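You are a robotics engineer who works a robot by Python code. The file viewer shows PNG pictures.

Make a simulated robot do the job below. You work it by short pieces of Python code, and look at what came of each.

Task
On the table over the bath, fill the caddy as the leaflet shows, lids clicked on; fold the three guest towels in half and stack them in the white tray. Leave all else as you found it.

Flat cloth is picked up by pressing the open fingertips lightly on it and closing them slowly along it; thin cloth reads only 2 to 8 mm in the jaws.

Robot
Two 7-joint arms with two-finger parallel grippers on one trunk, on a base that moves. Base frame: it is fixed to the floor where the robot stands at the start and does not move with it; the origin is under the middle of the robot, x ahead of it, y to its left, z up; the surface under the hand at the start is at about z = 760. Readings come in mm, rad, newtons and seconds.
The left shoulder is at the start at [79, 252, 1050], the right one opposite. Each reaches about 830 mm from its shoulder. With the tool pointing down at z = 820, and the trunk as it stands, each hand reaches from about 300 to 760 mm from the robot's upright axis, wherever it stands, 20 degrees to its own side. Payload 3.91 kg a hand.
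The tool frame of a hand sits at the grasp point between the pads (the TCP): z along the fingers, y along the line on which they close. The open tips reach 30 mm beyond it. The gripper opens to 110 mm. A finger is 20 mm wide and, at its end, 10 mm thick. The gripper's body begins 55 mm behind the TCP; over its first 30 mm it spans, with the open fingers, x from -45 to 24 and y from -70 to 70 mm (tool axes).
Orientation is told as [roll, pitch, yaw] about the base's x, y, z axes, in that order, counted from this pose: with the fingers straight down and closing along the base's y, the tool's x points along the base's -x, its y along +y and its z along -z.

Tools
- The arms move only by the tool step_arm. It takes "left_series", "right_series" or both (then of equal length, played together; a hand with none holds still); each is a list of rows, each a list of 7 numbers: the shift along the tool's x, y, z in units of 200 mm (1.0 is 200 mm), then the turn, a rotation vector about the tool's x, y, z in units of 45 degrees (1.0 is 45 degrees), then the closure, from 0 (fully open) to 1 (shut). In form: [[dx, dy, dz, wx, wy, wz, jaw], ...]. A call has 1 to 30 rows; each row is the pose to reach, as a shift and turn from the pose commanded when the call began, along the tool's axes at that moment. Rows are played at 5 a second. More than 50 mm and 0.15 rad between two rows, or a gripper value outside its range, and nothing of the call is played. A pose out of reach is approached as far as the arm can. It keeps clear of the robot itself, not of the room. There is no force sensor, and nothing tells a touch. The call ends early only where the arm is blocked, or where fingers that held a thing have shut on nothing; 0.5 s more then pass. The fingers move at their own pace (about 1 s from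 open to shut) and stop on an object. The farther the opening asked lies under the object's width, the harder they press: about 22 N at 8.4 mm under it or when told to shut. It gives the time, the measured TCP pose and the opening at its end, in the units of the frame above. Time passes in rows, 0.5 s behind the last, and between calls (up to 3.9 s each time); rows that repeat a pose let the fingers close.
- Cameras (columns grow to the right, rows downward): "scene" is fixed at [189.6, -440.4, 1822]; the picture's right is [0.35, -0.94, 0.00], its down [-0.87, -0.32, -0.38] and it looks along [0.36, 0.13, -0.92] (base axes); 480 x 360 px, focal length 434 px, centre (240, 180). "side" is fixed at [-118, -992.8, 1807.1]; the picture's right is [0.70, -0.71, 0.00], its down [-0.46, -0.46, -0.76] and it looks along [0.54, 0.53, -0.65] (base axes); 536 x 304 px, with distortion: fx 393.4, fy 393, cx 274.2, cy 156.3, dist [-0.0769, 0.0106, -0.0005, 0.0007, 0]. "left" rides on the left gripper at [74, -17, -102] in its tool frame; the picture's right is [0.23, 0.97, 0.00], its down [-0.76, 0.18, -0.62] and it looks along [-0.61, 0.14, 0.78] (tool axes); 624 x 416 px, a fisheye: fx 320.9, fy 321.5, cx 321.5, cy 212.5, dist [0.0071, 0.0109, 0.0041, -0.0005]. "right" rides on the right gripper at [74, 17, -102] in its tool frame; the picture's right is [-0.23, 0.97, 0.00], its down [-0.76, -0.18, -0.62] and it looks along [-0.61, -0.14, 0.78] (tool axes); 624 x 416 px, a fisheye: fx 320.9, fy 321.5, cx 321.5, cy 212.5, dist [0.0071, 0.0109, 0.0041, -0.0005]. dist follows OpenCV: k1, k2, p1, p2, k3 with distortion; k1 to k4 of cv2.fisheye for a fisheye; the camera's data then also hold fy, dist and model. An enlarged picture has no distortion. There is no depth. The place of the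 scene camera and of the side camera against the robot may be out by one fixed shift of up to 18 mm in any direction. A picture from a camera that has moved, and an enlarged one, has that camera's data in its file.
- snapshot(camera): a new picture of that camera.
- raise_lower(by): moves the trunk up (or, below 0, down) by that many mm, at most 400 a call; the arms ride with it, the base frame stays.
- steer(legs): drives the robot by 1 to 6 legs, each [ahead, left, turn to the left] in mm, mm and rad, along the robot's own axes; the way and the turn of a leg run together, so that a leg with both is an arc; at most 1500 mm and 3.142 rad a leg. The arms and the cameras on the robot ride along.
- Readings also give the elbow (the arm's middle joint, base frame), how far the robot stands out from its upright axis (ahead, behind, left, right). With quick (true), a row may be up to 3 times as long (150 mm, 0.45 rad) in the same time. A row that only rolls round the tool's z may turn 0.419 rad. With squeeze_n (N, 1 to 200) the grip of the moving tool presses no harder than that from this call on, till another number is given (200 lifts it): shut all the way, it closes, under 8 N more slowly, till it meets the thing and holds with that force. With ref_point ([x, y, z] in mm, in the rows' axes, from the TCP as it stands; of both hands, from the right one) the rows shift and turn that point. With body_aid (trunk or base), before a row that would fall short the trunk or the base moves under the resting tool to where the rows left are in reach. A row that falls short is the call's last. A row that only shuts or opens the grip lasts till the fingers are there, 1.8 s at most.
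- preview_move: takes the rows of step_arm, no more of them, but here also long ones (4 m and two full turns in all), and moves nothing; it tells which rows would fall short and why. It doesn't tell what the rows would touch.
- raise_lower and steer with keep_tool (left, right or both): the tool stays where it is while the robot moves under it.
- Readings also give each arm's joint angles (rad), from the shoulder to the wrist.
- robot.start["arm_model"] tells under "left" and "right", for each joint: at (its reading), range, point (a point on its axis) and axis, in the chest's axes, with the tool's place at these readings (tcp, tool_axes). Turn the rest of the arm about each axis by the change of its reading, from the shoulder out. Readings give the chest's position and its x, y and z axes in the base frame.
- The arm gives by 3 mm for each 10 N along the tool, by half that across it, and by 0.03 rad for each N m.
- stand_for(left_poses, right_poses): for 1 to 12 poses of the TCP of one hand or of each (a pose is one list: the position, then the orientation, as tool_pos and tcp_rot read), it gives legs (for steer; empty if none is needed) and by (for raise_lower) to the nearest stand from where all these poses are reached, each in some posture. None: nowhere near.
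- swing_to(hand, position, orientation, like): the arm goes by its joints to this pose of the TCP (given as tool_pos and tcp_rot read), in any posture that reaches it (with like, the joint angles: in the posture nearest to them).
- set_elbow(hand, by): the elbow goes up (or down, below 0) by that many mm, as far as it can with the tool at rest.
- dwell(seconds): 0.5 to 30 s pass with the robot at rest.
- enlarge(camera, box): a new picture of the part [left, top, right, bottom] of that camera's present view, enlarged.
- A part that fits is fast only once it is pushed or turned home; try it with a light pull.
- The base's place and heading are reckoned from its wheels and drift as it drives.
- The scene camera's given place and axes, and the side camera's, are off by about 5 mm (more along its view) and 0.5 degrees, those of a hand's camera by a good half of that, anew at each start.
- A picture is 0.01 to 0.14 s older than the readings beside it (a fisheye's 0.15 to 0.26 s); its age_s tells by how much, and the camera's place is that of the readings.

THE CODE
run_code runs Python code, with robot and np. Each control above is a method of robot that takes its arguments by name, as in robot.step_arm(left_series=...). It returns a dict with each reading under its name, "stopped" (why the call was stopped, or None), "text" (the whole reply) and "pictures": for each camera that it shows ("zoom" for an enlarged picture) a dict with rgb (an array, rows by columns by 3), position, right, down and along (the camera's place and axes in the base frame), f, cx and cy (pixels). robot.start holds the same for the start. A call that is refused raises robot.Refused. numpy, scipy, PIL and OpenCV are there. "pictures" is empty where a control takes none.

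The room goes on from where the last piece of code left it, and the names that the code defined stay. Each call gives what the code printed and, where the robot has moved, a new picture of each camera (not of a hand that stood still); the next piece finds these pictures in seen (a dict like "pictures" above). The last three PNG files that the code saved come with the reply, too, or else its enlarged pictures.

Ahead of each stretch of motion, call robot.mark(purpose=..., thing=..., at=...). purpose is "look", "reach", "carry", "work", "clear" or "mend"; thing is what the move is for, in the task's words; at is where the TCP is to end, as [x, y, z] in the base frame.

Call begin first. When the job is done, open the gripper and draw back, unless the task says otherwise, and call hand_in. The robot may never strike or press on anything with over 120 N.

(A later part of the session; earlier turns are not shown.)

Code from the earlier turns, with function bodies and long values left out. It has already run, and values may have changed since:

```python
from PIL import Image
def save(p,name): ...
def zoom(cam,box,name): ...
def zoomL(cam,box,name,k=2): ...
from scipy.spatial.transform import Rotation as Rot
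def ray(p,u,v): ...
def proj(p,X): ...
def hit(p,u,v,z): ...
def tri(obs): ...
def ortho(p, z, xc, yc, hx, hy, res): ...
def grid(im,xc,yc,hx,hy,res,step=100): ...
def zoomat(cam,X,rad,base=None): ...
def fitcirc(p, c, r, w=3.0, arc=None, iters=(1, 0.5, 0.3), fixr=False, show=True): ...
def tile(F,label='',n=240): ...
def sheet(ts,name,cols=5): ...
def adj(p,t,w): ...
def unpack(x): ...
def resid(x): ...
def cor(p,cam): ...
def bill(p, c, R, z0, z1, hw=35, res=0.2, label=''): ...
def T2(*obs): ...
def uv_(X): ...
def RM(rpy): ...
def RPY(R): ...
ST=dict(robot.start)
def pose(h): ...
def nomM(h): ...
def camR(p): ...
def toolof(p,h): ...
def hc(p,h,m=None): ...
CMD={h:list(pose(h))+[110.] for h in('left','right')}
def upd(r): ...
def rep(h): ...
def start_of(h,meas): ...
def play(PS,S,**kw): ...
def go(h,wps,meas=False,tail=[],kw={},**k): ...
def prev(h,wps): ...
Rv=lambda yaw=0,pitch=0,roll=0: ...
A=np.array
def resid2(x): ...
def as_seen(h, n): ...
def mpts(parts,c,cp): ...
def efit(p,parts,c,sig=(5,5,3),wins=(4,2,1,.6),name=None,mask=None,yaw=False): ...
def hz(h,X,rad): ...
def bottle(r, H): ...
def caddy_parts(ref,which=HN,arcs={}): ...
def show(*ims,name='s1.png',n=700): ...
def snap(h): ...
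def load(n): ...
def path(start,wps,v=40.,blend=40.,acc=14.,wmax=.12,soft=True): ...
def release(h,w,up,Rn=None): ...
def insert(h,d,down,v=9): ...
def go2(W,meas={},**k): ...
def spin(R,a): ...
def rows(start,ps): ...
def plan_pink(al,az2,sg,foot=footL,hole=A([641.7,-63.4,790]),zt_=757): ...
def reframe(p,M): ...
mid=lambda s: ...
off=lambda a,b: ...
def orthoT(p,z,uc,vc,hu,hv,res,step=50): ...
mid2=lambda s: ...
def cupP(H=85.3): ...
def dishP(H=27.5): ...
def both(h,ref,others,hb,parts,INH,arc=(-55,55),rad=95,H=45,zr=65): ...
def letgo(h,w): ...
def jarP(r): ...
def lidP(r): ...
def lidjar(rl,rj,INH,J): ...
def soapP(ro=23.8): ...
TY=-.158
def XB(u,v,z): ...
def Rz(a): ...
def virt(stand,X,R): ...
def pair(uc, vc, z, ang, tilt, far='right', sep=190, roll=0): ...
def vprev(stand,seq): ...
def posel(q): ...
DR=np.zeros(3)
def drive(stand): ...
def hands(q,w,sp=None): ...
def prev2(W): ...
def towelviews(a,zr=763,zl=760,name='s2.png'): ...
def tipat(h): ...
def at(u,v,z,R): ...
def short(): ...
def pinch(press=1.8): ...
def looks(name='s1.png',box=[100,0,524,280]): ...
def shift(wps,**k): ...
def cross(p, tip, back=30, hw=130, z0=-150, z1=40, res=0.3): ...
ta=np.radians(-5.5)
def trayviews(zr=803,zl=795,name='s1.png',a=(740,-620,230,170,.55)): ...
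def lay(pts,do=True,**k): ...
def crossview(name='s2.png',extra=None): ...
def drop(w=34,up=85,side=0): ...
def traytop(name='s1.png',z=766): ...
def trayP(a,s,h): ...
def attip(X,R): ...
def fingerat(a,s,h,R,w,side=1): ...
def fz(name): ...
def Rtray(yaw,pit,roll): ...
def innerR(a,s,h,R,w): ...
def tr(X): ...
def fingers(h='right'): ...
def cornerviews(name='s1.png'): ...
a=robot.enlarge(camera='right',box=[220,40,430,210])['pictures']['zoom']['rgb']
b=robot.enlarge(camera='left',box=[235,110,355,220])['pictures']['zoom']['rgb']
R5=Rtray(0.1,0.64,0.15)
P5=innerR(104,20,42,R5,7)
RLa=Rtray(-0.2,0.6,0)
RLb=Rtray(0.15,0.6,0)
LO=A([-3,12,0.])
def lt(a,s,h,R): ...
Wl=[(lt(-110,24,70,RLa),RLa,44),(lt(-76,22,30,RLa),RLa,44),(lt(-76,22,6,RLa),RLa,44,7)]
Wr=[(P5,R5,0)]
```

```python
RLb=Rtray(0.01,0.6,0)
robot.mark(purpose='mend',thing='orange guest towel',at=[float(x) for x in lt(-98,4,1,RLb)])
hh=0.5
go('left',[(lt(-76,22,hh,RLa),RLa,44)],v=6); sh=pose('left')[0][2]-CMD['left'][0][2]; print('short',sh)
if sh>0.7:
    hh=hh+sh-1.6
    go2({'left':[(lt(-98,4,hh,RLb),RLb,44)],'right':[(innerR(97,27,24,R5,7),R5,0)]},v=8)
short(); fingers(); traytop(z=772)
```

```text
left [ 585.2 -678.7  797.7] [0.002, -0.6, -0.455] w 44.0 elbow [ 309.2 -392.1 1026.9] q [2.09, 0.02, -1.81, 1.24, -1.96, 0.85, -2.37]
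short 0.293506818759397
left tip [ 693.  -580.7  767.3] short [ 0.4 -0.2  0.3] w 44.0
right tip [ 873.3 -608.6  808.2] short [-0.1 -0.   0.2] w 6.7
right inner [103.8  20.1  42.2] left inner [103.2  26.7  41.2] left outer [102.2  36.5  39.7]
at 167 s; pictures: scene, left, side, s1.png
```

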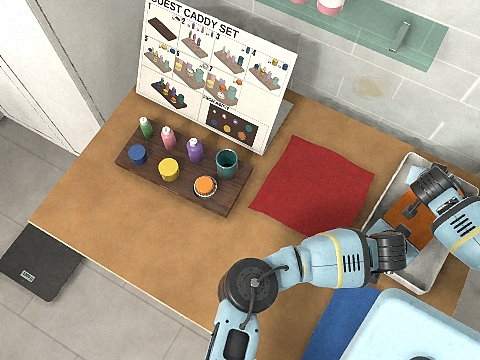

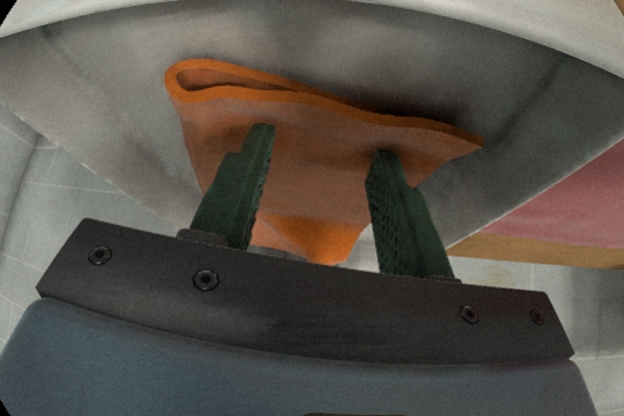

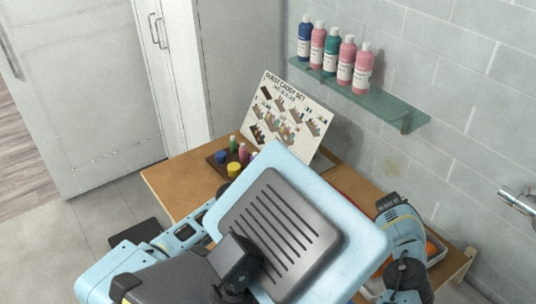

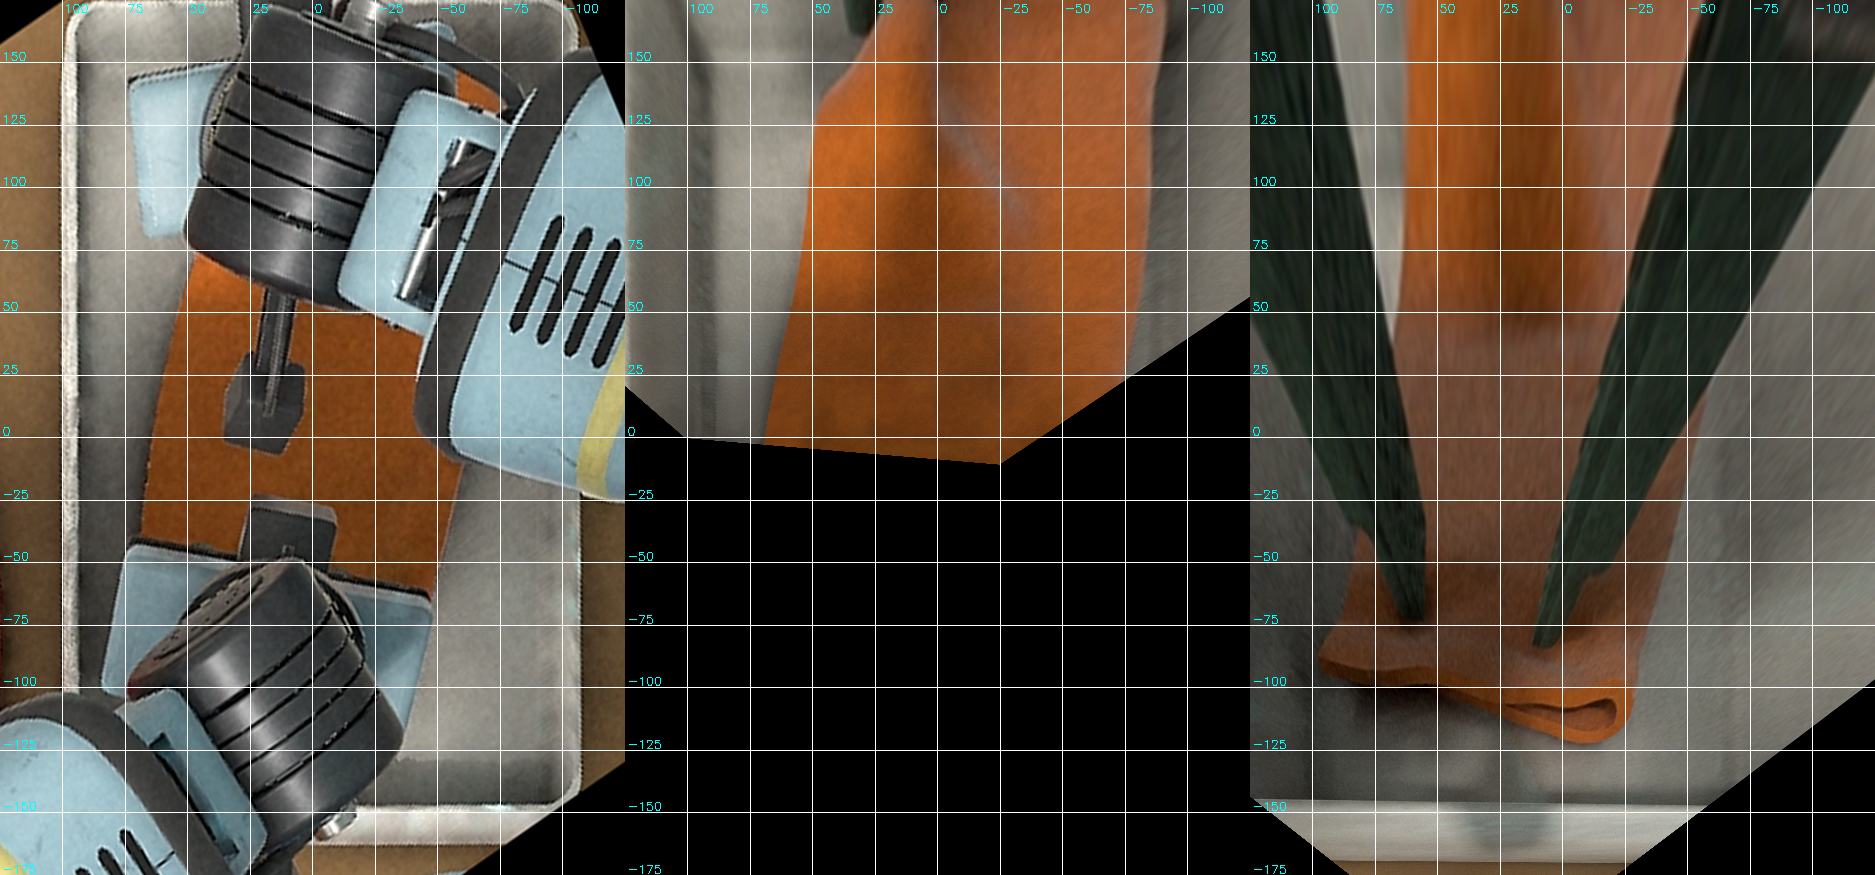

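```python
robot.mark(purpose='mend',thing='orange guest towel',at=[float(x) for x in lt(-98,4,-1,RLb)])
go2({'left':[(lt(-77,21,-1.2,RLa),RLa,44,3),(lt(-98,4,-1.2,RLb),RLb,44)],'right':[(innerR(94,29,20,R5,7),R5,0,5)]},v=8,blend=2)
short(); fingers(); traytop(z=772)
```

```text
left [ 559.8 -691.4  796.6] [0.002, -0.611, -0.245] w 44.2 elbow [ 309.8 -404.  1030.9] q [2.1, -0.01, -1.83, 1.35, -2.13, 1.0, -1.97]
right [ 750.4 -721.2  815.9] [-0.185, -0.63, -0.047] w 6.7 elbow [ 403.  -861.  1043.2] q [2.16, 0.07, -2.07, 0.67, 1.31, -1.05, 1.12]
left tip [ 670.6 -595.4  766.3] short [1.4 0.7 0.9] w 44.2
right tip [ 864.4 -598.6  786.2] short [0.1 0.1 0.2] w 6.7
right inner [94.  29.2 20.2] left inner [93.4 35.8 19.2] left outer [92.4 45.7 17.7]
at 169 s; pictures: scene, right, left, side, s1.png
```

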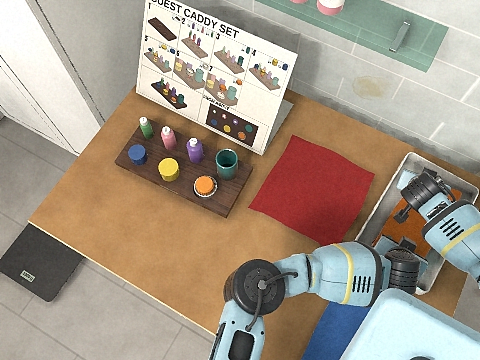

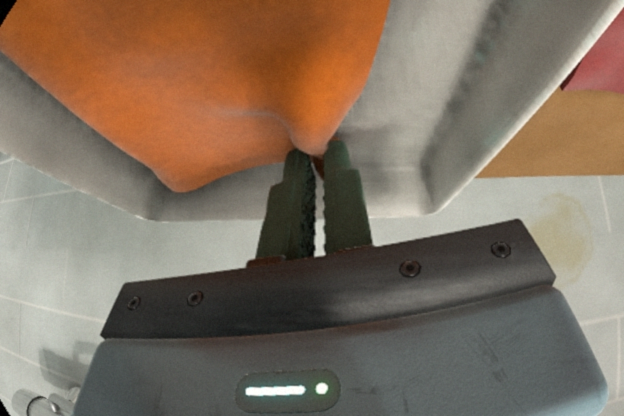

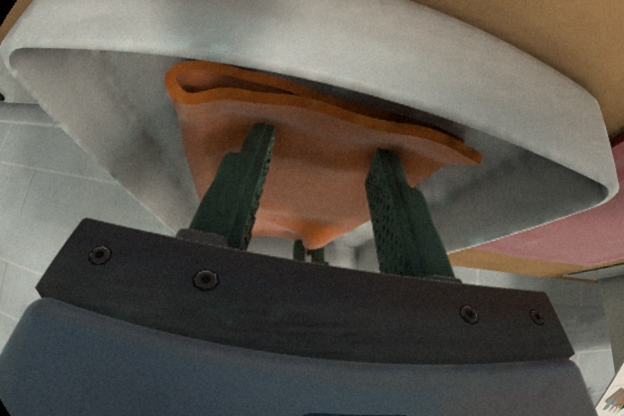

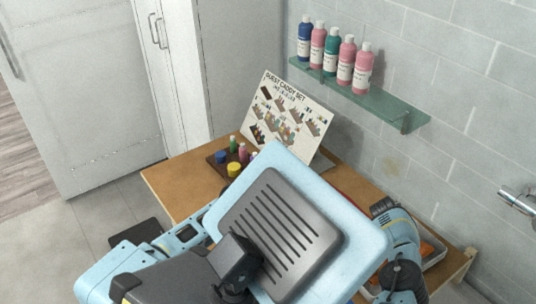

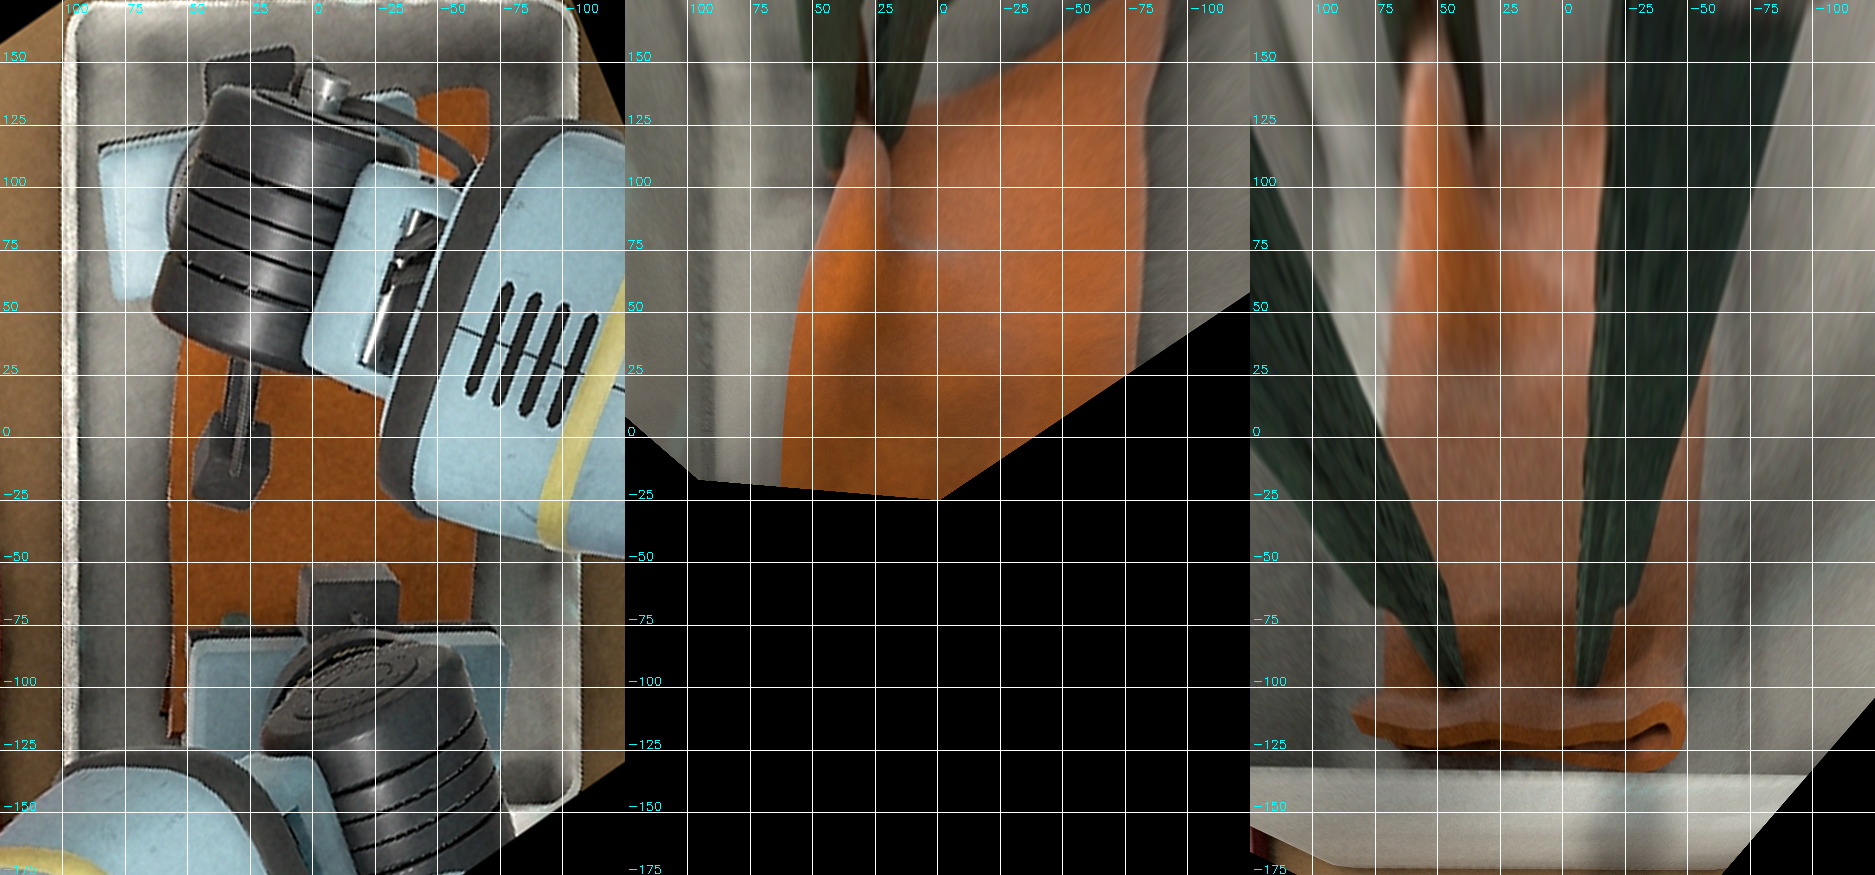

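```python
RR=Rv(TY,-.6)
Pr=attip(trayP(62,30,100),RR); Pl=attip(trayP(-120,30,92),RR)
robot.mark(purpose='clear',thing='orange guest towel',at=[float(x) for x in Pr])
play({'right':[(innerR(94,29,20,R5,20),R5,20),(innerR(94,29,22,R5,38),R5,38)]},{'right':tuple(CMD['right'])})
go2({'right':[(innerR(92,29,55,R5,40),R5,42),(Pr,RR,56)],'left':[(CMD['left'][0]+[0,0,45],RLb,46),(Pl,RR,56)]},v=26,blend=18)
short(); traytop(z=772)
```

```text
right [ 752.7 -706.2  815.3] [-0.185, -0.63, -0.047] w 37.8 elbow [ 397.  -838.1 1032. ] q [2.13, -0.0, -2.05, 0.55, 1.33, -1.06, 1.06]
right [ 719.9 -720.2  896.9] [-0.004, -0.597, -0.155] w 54.6 elbow [ 404.8 -923.3 1110.9] q [2.37, 0.25, -2.02, 1.05, 1.38, -1.1, 1.26]
left [ 543.3 -674.4  888.5] [0.002, -0.602, -0.159] w 55.7 elbow [ 306. -381. 1086.] q [2.26, 0.06, -1.73, 1.5, -2.01, 1.17, -1.92]
left tip [ 651.4 -580.5  858.1] short [-0.1  0.1 -0.4] w 55.7
right tip [ 832.8 -598.1  866.5] short [ 0.4  0.1 -0. ] w 54.6
at 171 s; pictures: scene, right, left, side, s1.png
```

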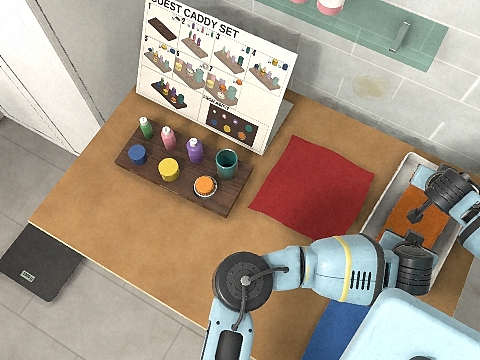

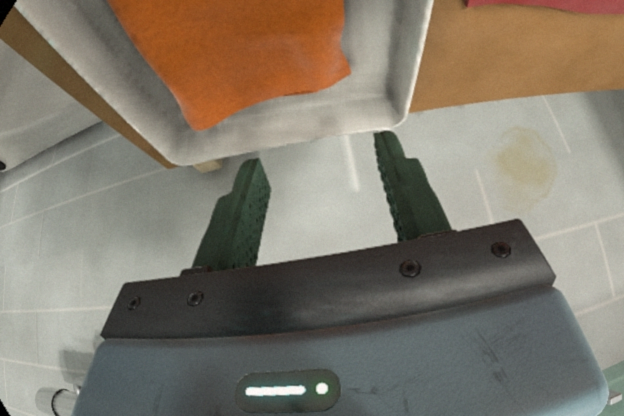

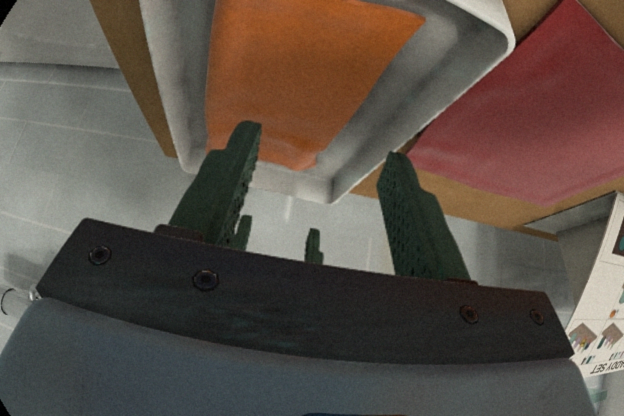

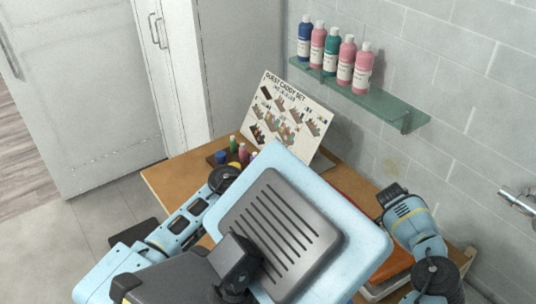

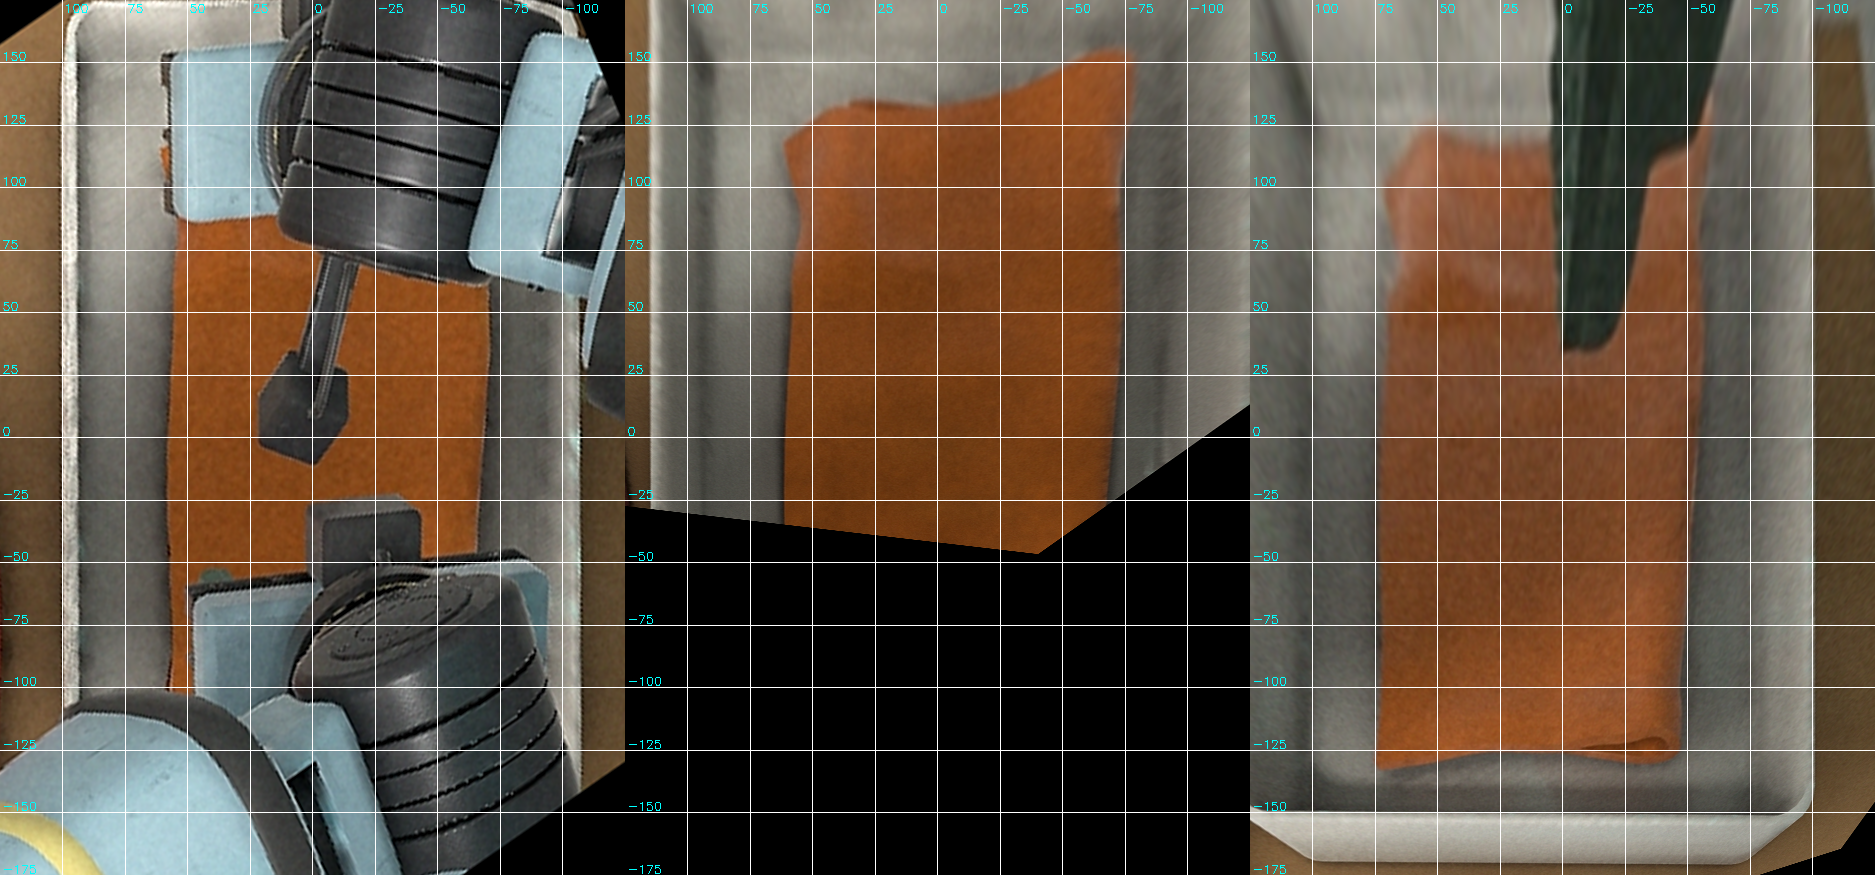

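```python
pp=pair(721,-362,795,0,.6,sep=180)
print(vprev((55,-470,20),[pp,pair(721,-362,760,0,.6,sep=180),pair(721,-362,930,0,.6,sep=180),pair(735,-380,930,ta,.6,sep=180)]))
print(uv_(A([*ST['robot x, y, heading'][:2],0])),DR)
robot.mark(purpose='reach',thing='red guest towel',at=[float(x) for x in pp['right'][0]])
drive((55,-470,20))
for h in CMD: CMD[h]=[*pose(h),56.]
short()
towelviews((721,-362,180,170,.45),zr=768,zl=759,name='s1.png')
```

```text
every row is in reach
[  62.2 -694.4    0. ] [0. 0. 0.]
stopped None at [  53.9 -478.     0. ] 19.8 t 173.9 [array([-2. , -0.6,  0.7]), array([-2.6, -0.4, -0.4])]
left tip [ 645.8 -367.5  857.8] short [0. 0. 0.] w 55.7
right tip [ 827.3 -386.3  866.9] short [0. 0. 0.] w 54.6
at 174 s; pictures: scene, right, left, side, s1.png
```

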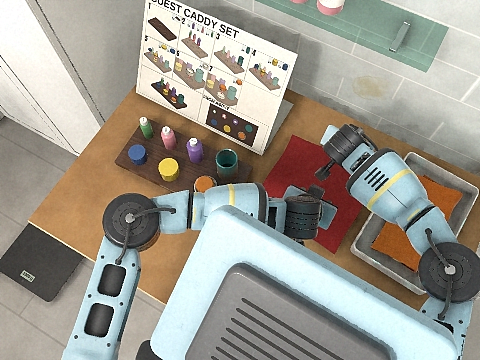

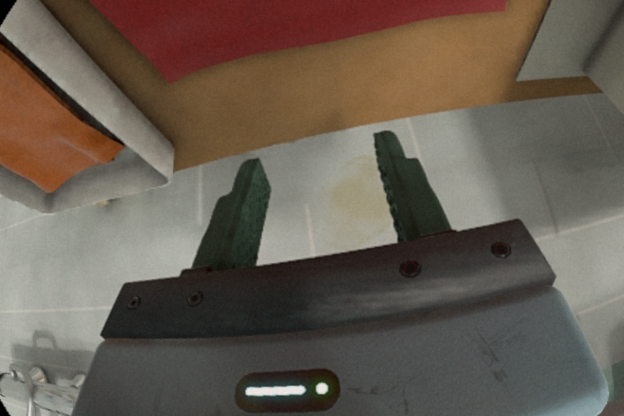

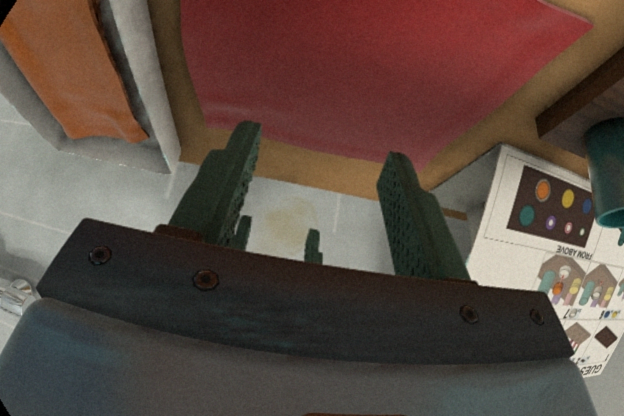

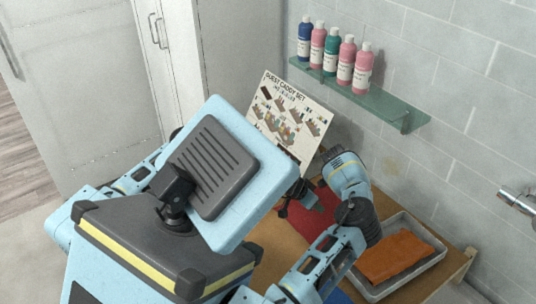

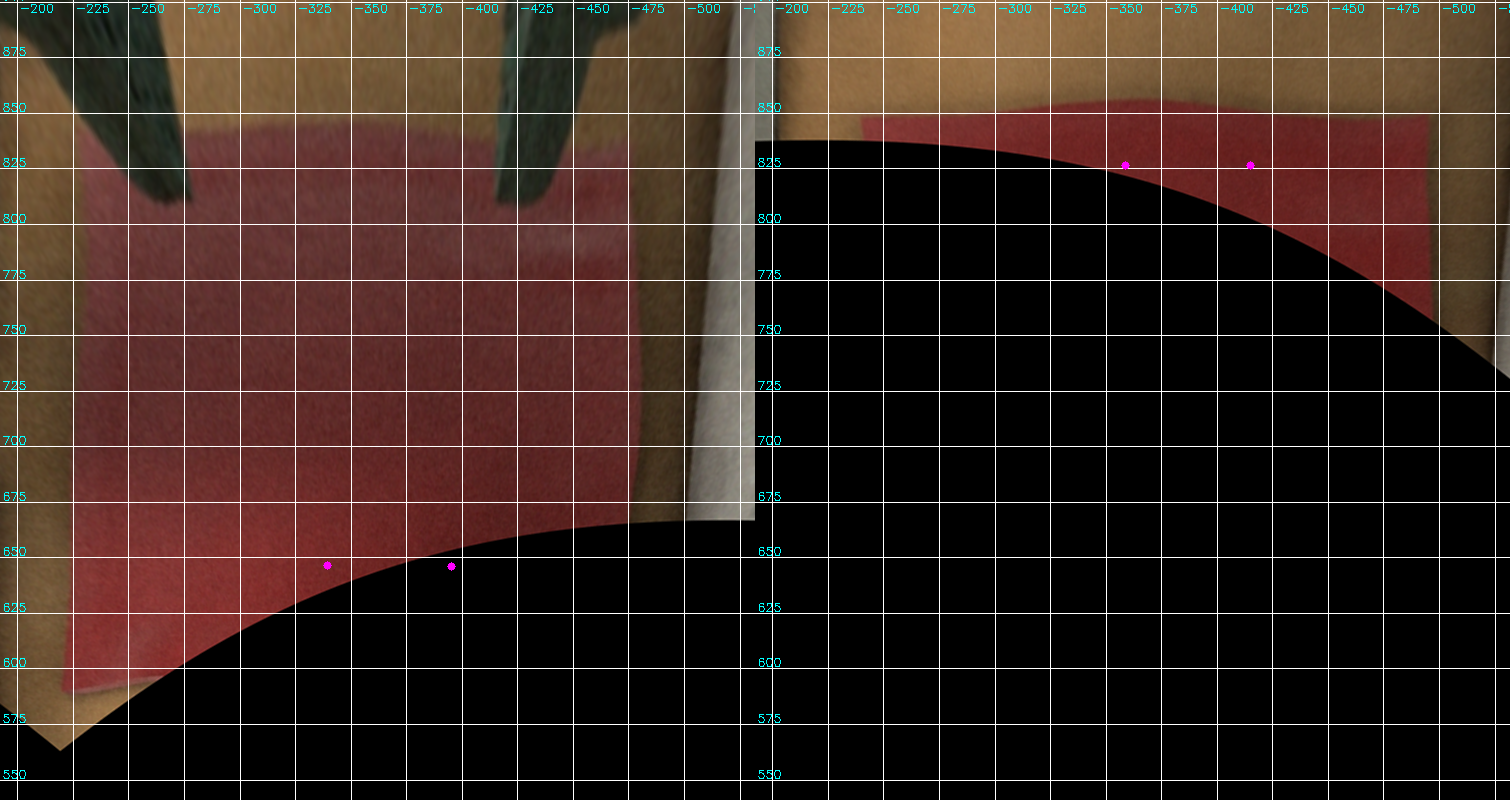

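```python
R0=Rv(TY,-.6)
W={'right':[(at(813,-368,793,R0),R0,54)],'left':[(at(627,-349,782,R0),R0,54)]}
prev2(W)
robot.mark(purpose='reach',thing='red guest towel',at=[float(x) for x in W['right'][0][0]])
go2(W,v=26); short()
towelviews((721,-362,180,170,.45),zr=770,zl=759,name='s1.png')
```

```text
every row is in reach
right [ 736.5 -489.2  823.4] [-0.005, -0.6, -0.161] w 54.6 elbow [ 434.9 -690.  1074.7] q [2.26, 0.2, -2.08, 1.04, 1.3, -1.03, 1.38]
left [ 554.6 -441.8  813.1] [0.002, -0.601, -0.159] w 55.7 elbow [ 335. -149. 1047.] q [2.16, 0.11, -1.83, 1.58, -2.17, 1.11, -1.8]
left tip [ 625.9 -349.   782.7] short [-1.1  0.1  0.7] w 55.7
right tip [ 813.  -367.4  793. ] short [ 0.1  0.8 -0. ] w 54.6
at 176 s; pictures: scene, right, left, side, s1.png
```

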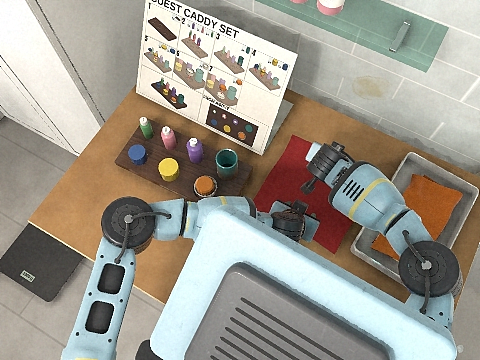

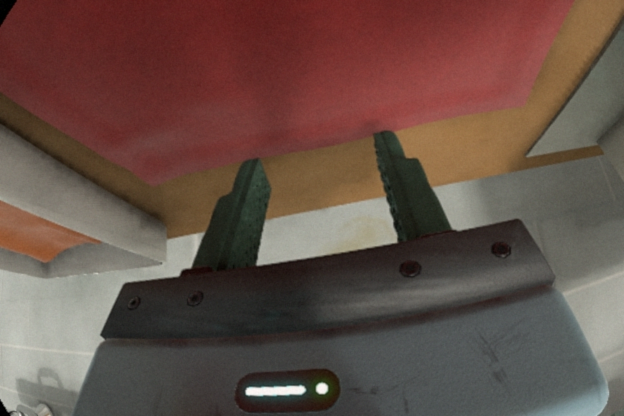

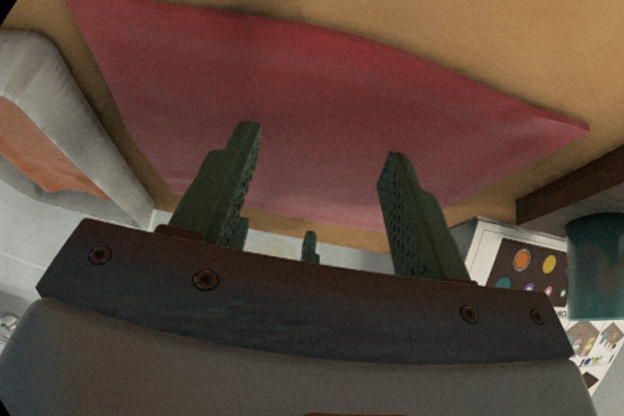

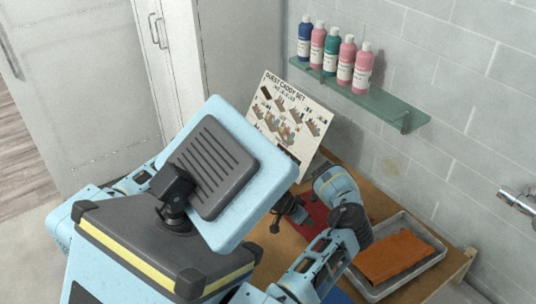

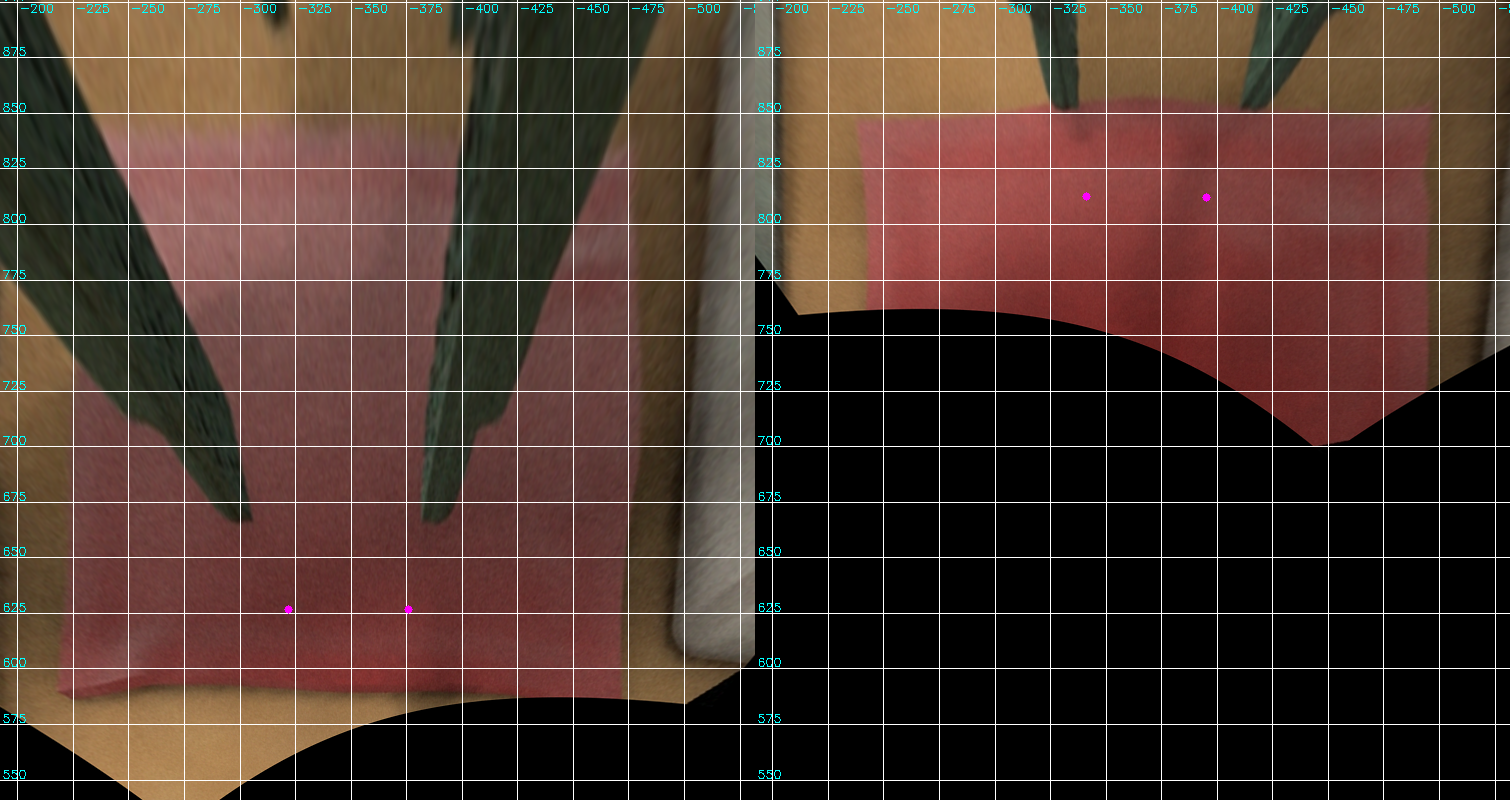

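```python
R0r=Rot.from_rotvec(A([np.cos(TY),np.sin(TY),0])*-0.012).as_matrix()@R0
W={'right':[(at(813,-367.5,776,R0r),R0r,54),(at(813,-367.5,767.5,R0r),R0r,54,5)],'left':[(at(627,-348,765,R0),R0,54),(at(627,-348,756.5,R0),R0,54,5)]}
robot.mark(purpose='reach',thing='red guest towel',at=[float(x) for x in W['right'][-1][0]])
go2(W,v=12,blend=2); short()
def dents(name='s1.png'):
    a=robot.enlarge(camera='left',box=[200,80,440,200])['pictures']['zoom']['rgb']
    b=robot.enlarge(camera='right',box=[200,80,440,200])['pictures']['zoom']['rgb']
    show(a,b,name=name,n=700)
dents()
```

```text
right [ 736.5 -488.   801.6] [-0.016, -0.607, -0.15] w 52.5 elbow [ 435.  -685.2 1060. ] q [2.22, 0.18, -2.08, 1.01, 1.26, -1.0, 1.39]
left [ 554.9 -441.2  788.9] [0.005, -0.604, -0.161] w 53.1 elbow [ 335.  -152.1 1031.9] q [2.12, 0.1, -1.85, 1.56, -2.22, 1.09, -1.78]
left tip [ 626.2 -348.3  758.5] short [-1.  -0.2  2. ] w 53.1
right tip [ 813.  -366.4  771.3] short [-0.   1.1  3.7] w 52.5
at 177 s; pictures: scene, right, left, side, s1.png
```

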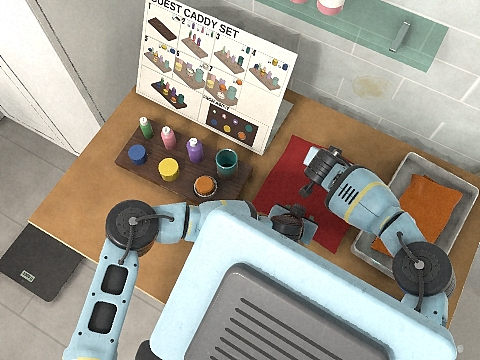

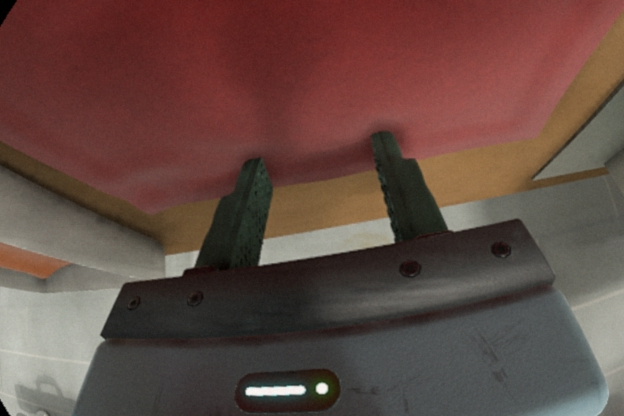

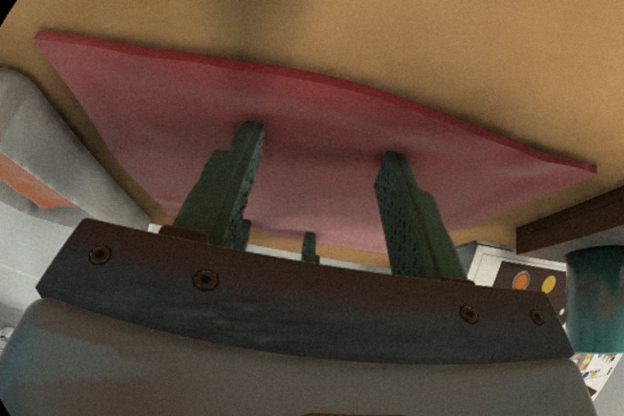

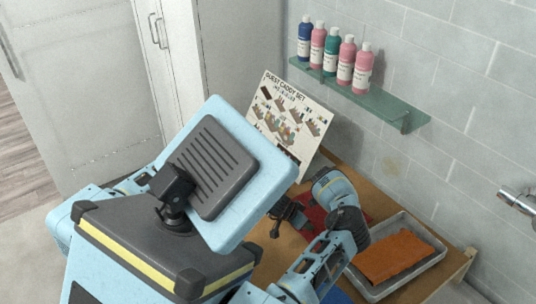

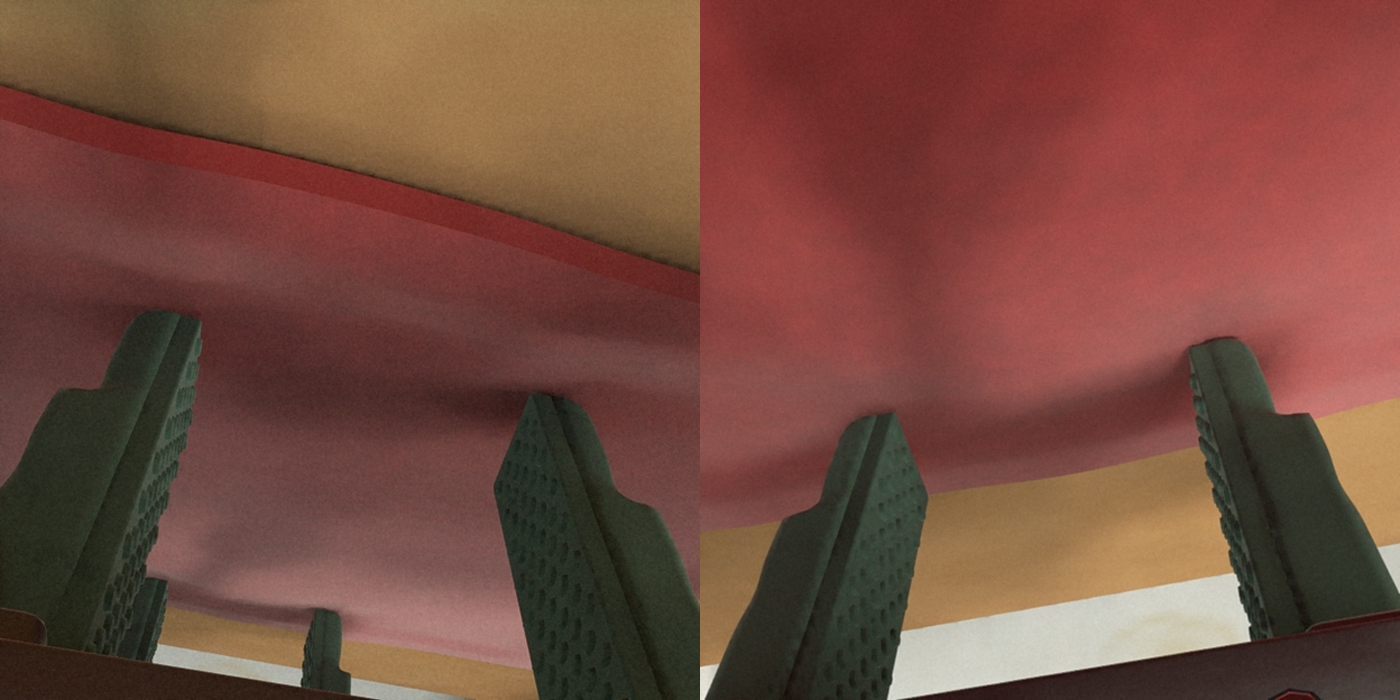

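```python
robot.mark(purpose='work',thing='red guest towel',at=[float(x) for x in CMD['right'][0]])
pinch(press=2.6)
towelviews((721,-362,180,170,.45),zr=771.5,zl=759,name='s1.png')
```

```text
left [ 555.  -440.8  789.1] [0.0, -0.597, -0.157] w 7.4 elbow [ 335.  -151.1 1031.7] q [2.12, 0.1, -1.85, 1.56, -2.2, 1.08, -1.79]
right [ 736.4 -488.2  801.6] [-0.014, -0.602, -0.154] w 8.2 elbow [ 435.2 -685.  1059. ] q [2.22, 0.18, -2.08, 1.0, 1.27, -1.01, 1.39]
left tip [ 626.  -348.   758.7] short [-0.9  0.2  2.2] w 7.4
right tip [ 812.8 -366.6  771.2] short [-0.1  0.9  2.6] w 8.2
at 186 s; pictures: scene, right, left, side, s1.png
```

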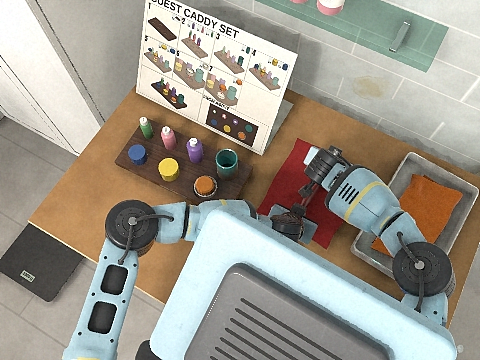

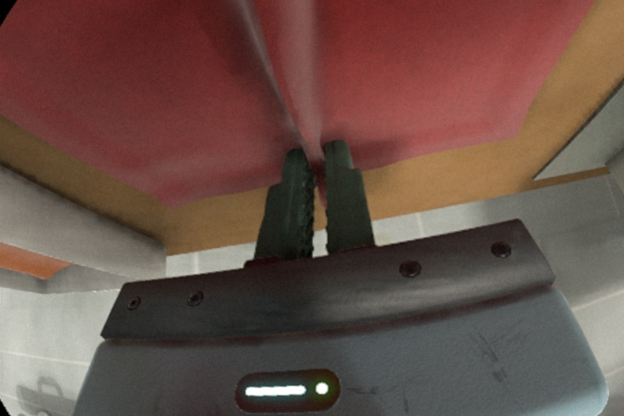

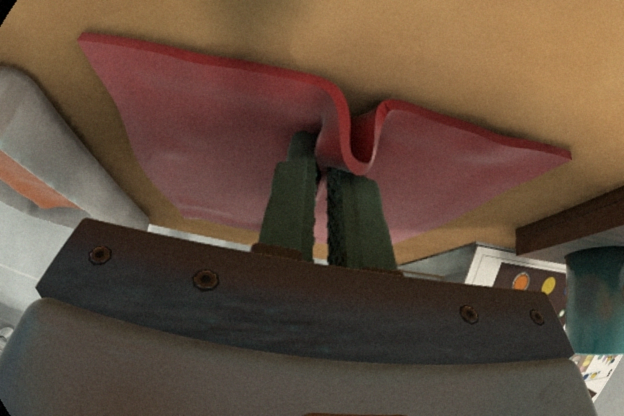

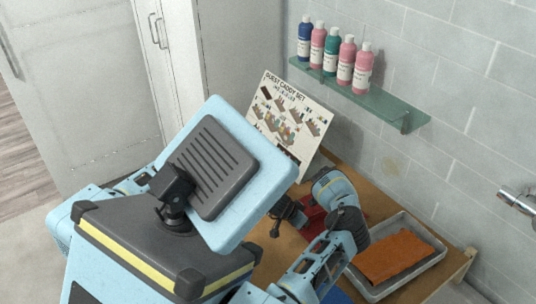

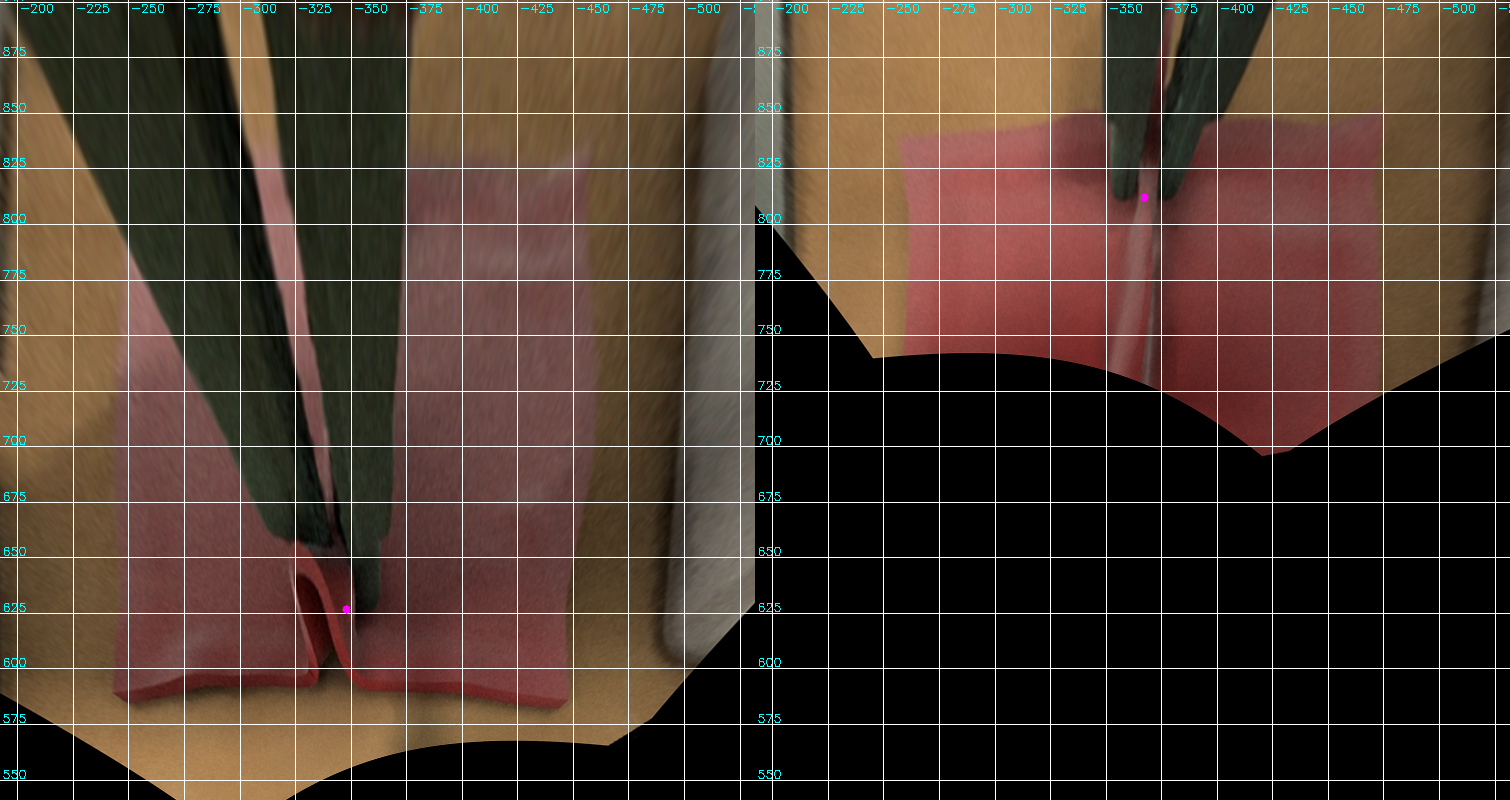

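```python
def rigid(d,yaw,base=None):
    base=base or CMD
    C=base['right'][0]+base['right'][1]@A([10,0,30]); Q=Rz(yaw)
    return {h:(C+Q@(base[h][0]-C)+d,Q@base[h][1],0.) for h in CMD}
Uv=XB(1,0,0)-XB(0,0,0); Vv=XB(0,1,0)-XB(0,0,0)
for h in CMD: CMD[h][0]=A([CMD[h][0][0],CMD[h][0][1],pose(h)[0][2]-1.5])
w1=rigid(A([0,0,90.]),0); w2=rigid(Uv*30+Vv*16+[0,0,172.],-0.08)
W={h:[w1[h],w2[h]] for h in CMD}
prev2(W)
robot.mark(purpose='work',thing='red guest towel',at=[float(x) for x in w2['right'][0]])
go2(W,v=20,acc=8,blend=30); short()
a=robot.enlarge(camera='left',box=[120,0,520,260])['pictures']['zoom']['rgb']
b=robot.enlarge(camera='right',box=[120,0,520,260])['pictures']['zoom']['rgb']
d=zoomat('side',XB(750,-360,860),200)['rgb']
show(a,b,d,name='s1.png',n=600)
```

```text
every row is in reach
left [ 591.9 -414.6  958.9] [-0.002, -0.602, -0.236] w 7.0 elbow [ 323.  -128.1 1116. ] q [2.35, 0.18, -1.64, 1.48, -1.86, 1.18, -2.17]
right [ 768.6 -476.1  970.7] [-0.021, -0.599, -0.225] w 7.8 elbow [ 420.9 -635.9 1117. ] q [2.38, 0.03, -1.92, 0.63, 1.45, -1.26, 1.06]
left tip [ 658.5 -317.   928.5] short [-0.7  0.3 -0.7] w 7.0
right tip [ 842.5 -350.4  940.3] short [-0.2  1.3 -1.4] w 7.8
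at 189 s; pictures: scene, right, left, side
```

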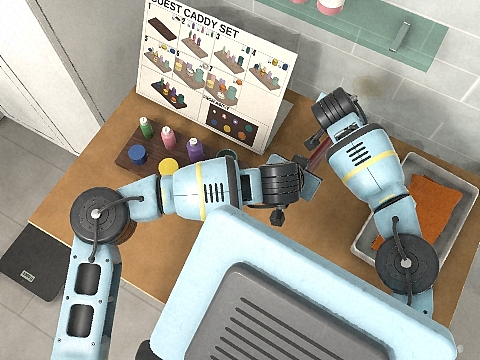

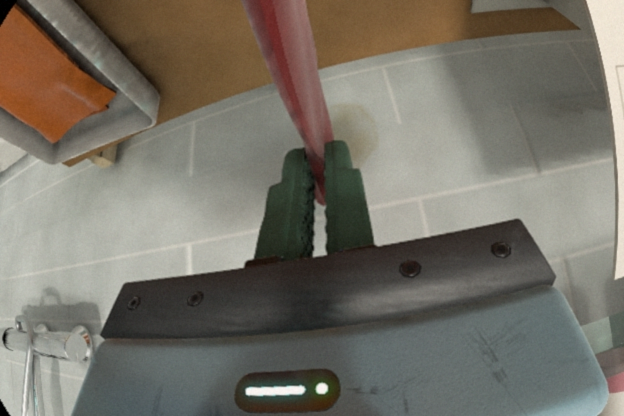

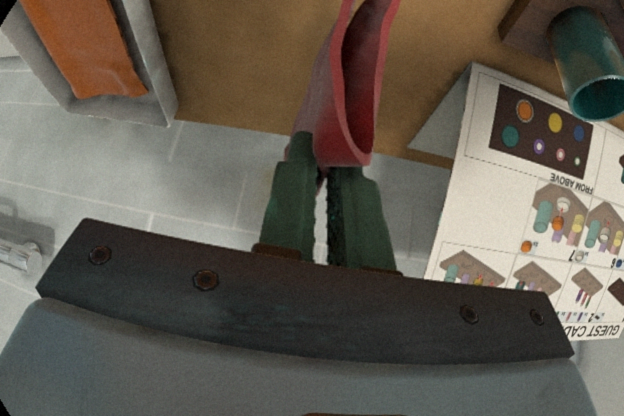

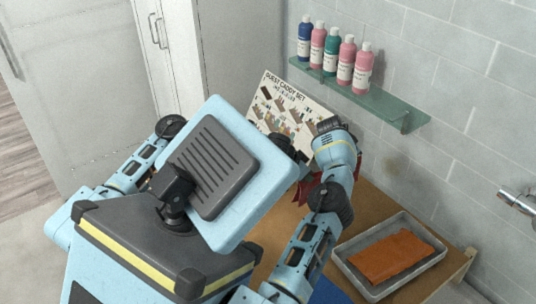

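```python
o1=zoomat('side',trayP(0,0,10),190)['rgb']; o2=zoomat('scene',trayP(0,0,10),180)['rgb']
robot.mark(purpose='carry',thing='red guest towel',at=[float(x) for x in attip(trayP(80,66,172),CMD['right'][1])])
drive((60,-697,19.8))
for h in CMD: CMD[h]=[*pose(h),0.]
for h in CMD: print(h,tr(CMD[h][0]+CMD[h][1]@A([10,0,30])))
trayviews()
a=np.array(Image.open('s1.png')); show(a,o1,name='s1.png',n=760)
```

```text
stopped None at [  55.9 -694.8    0. ] 20.1 t 193.3 [array([-2.4, -2. ,  0.1]), array([-2.7, -3.5,  1.5])]
left [-113.7   81.8  162.6]
right [ 72.5  67.5 173.7]
at 194 s; pictures: scene, right, left, side
```

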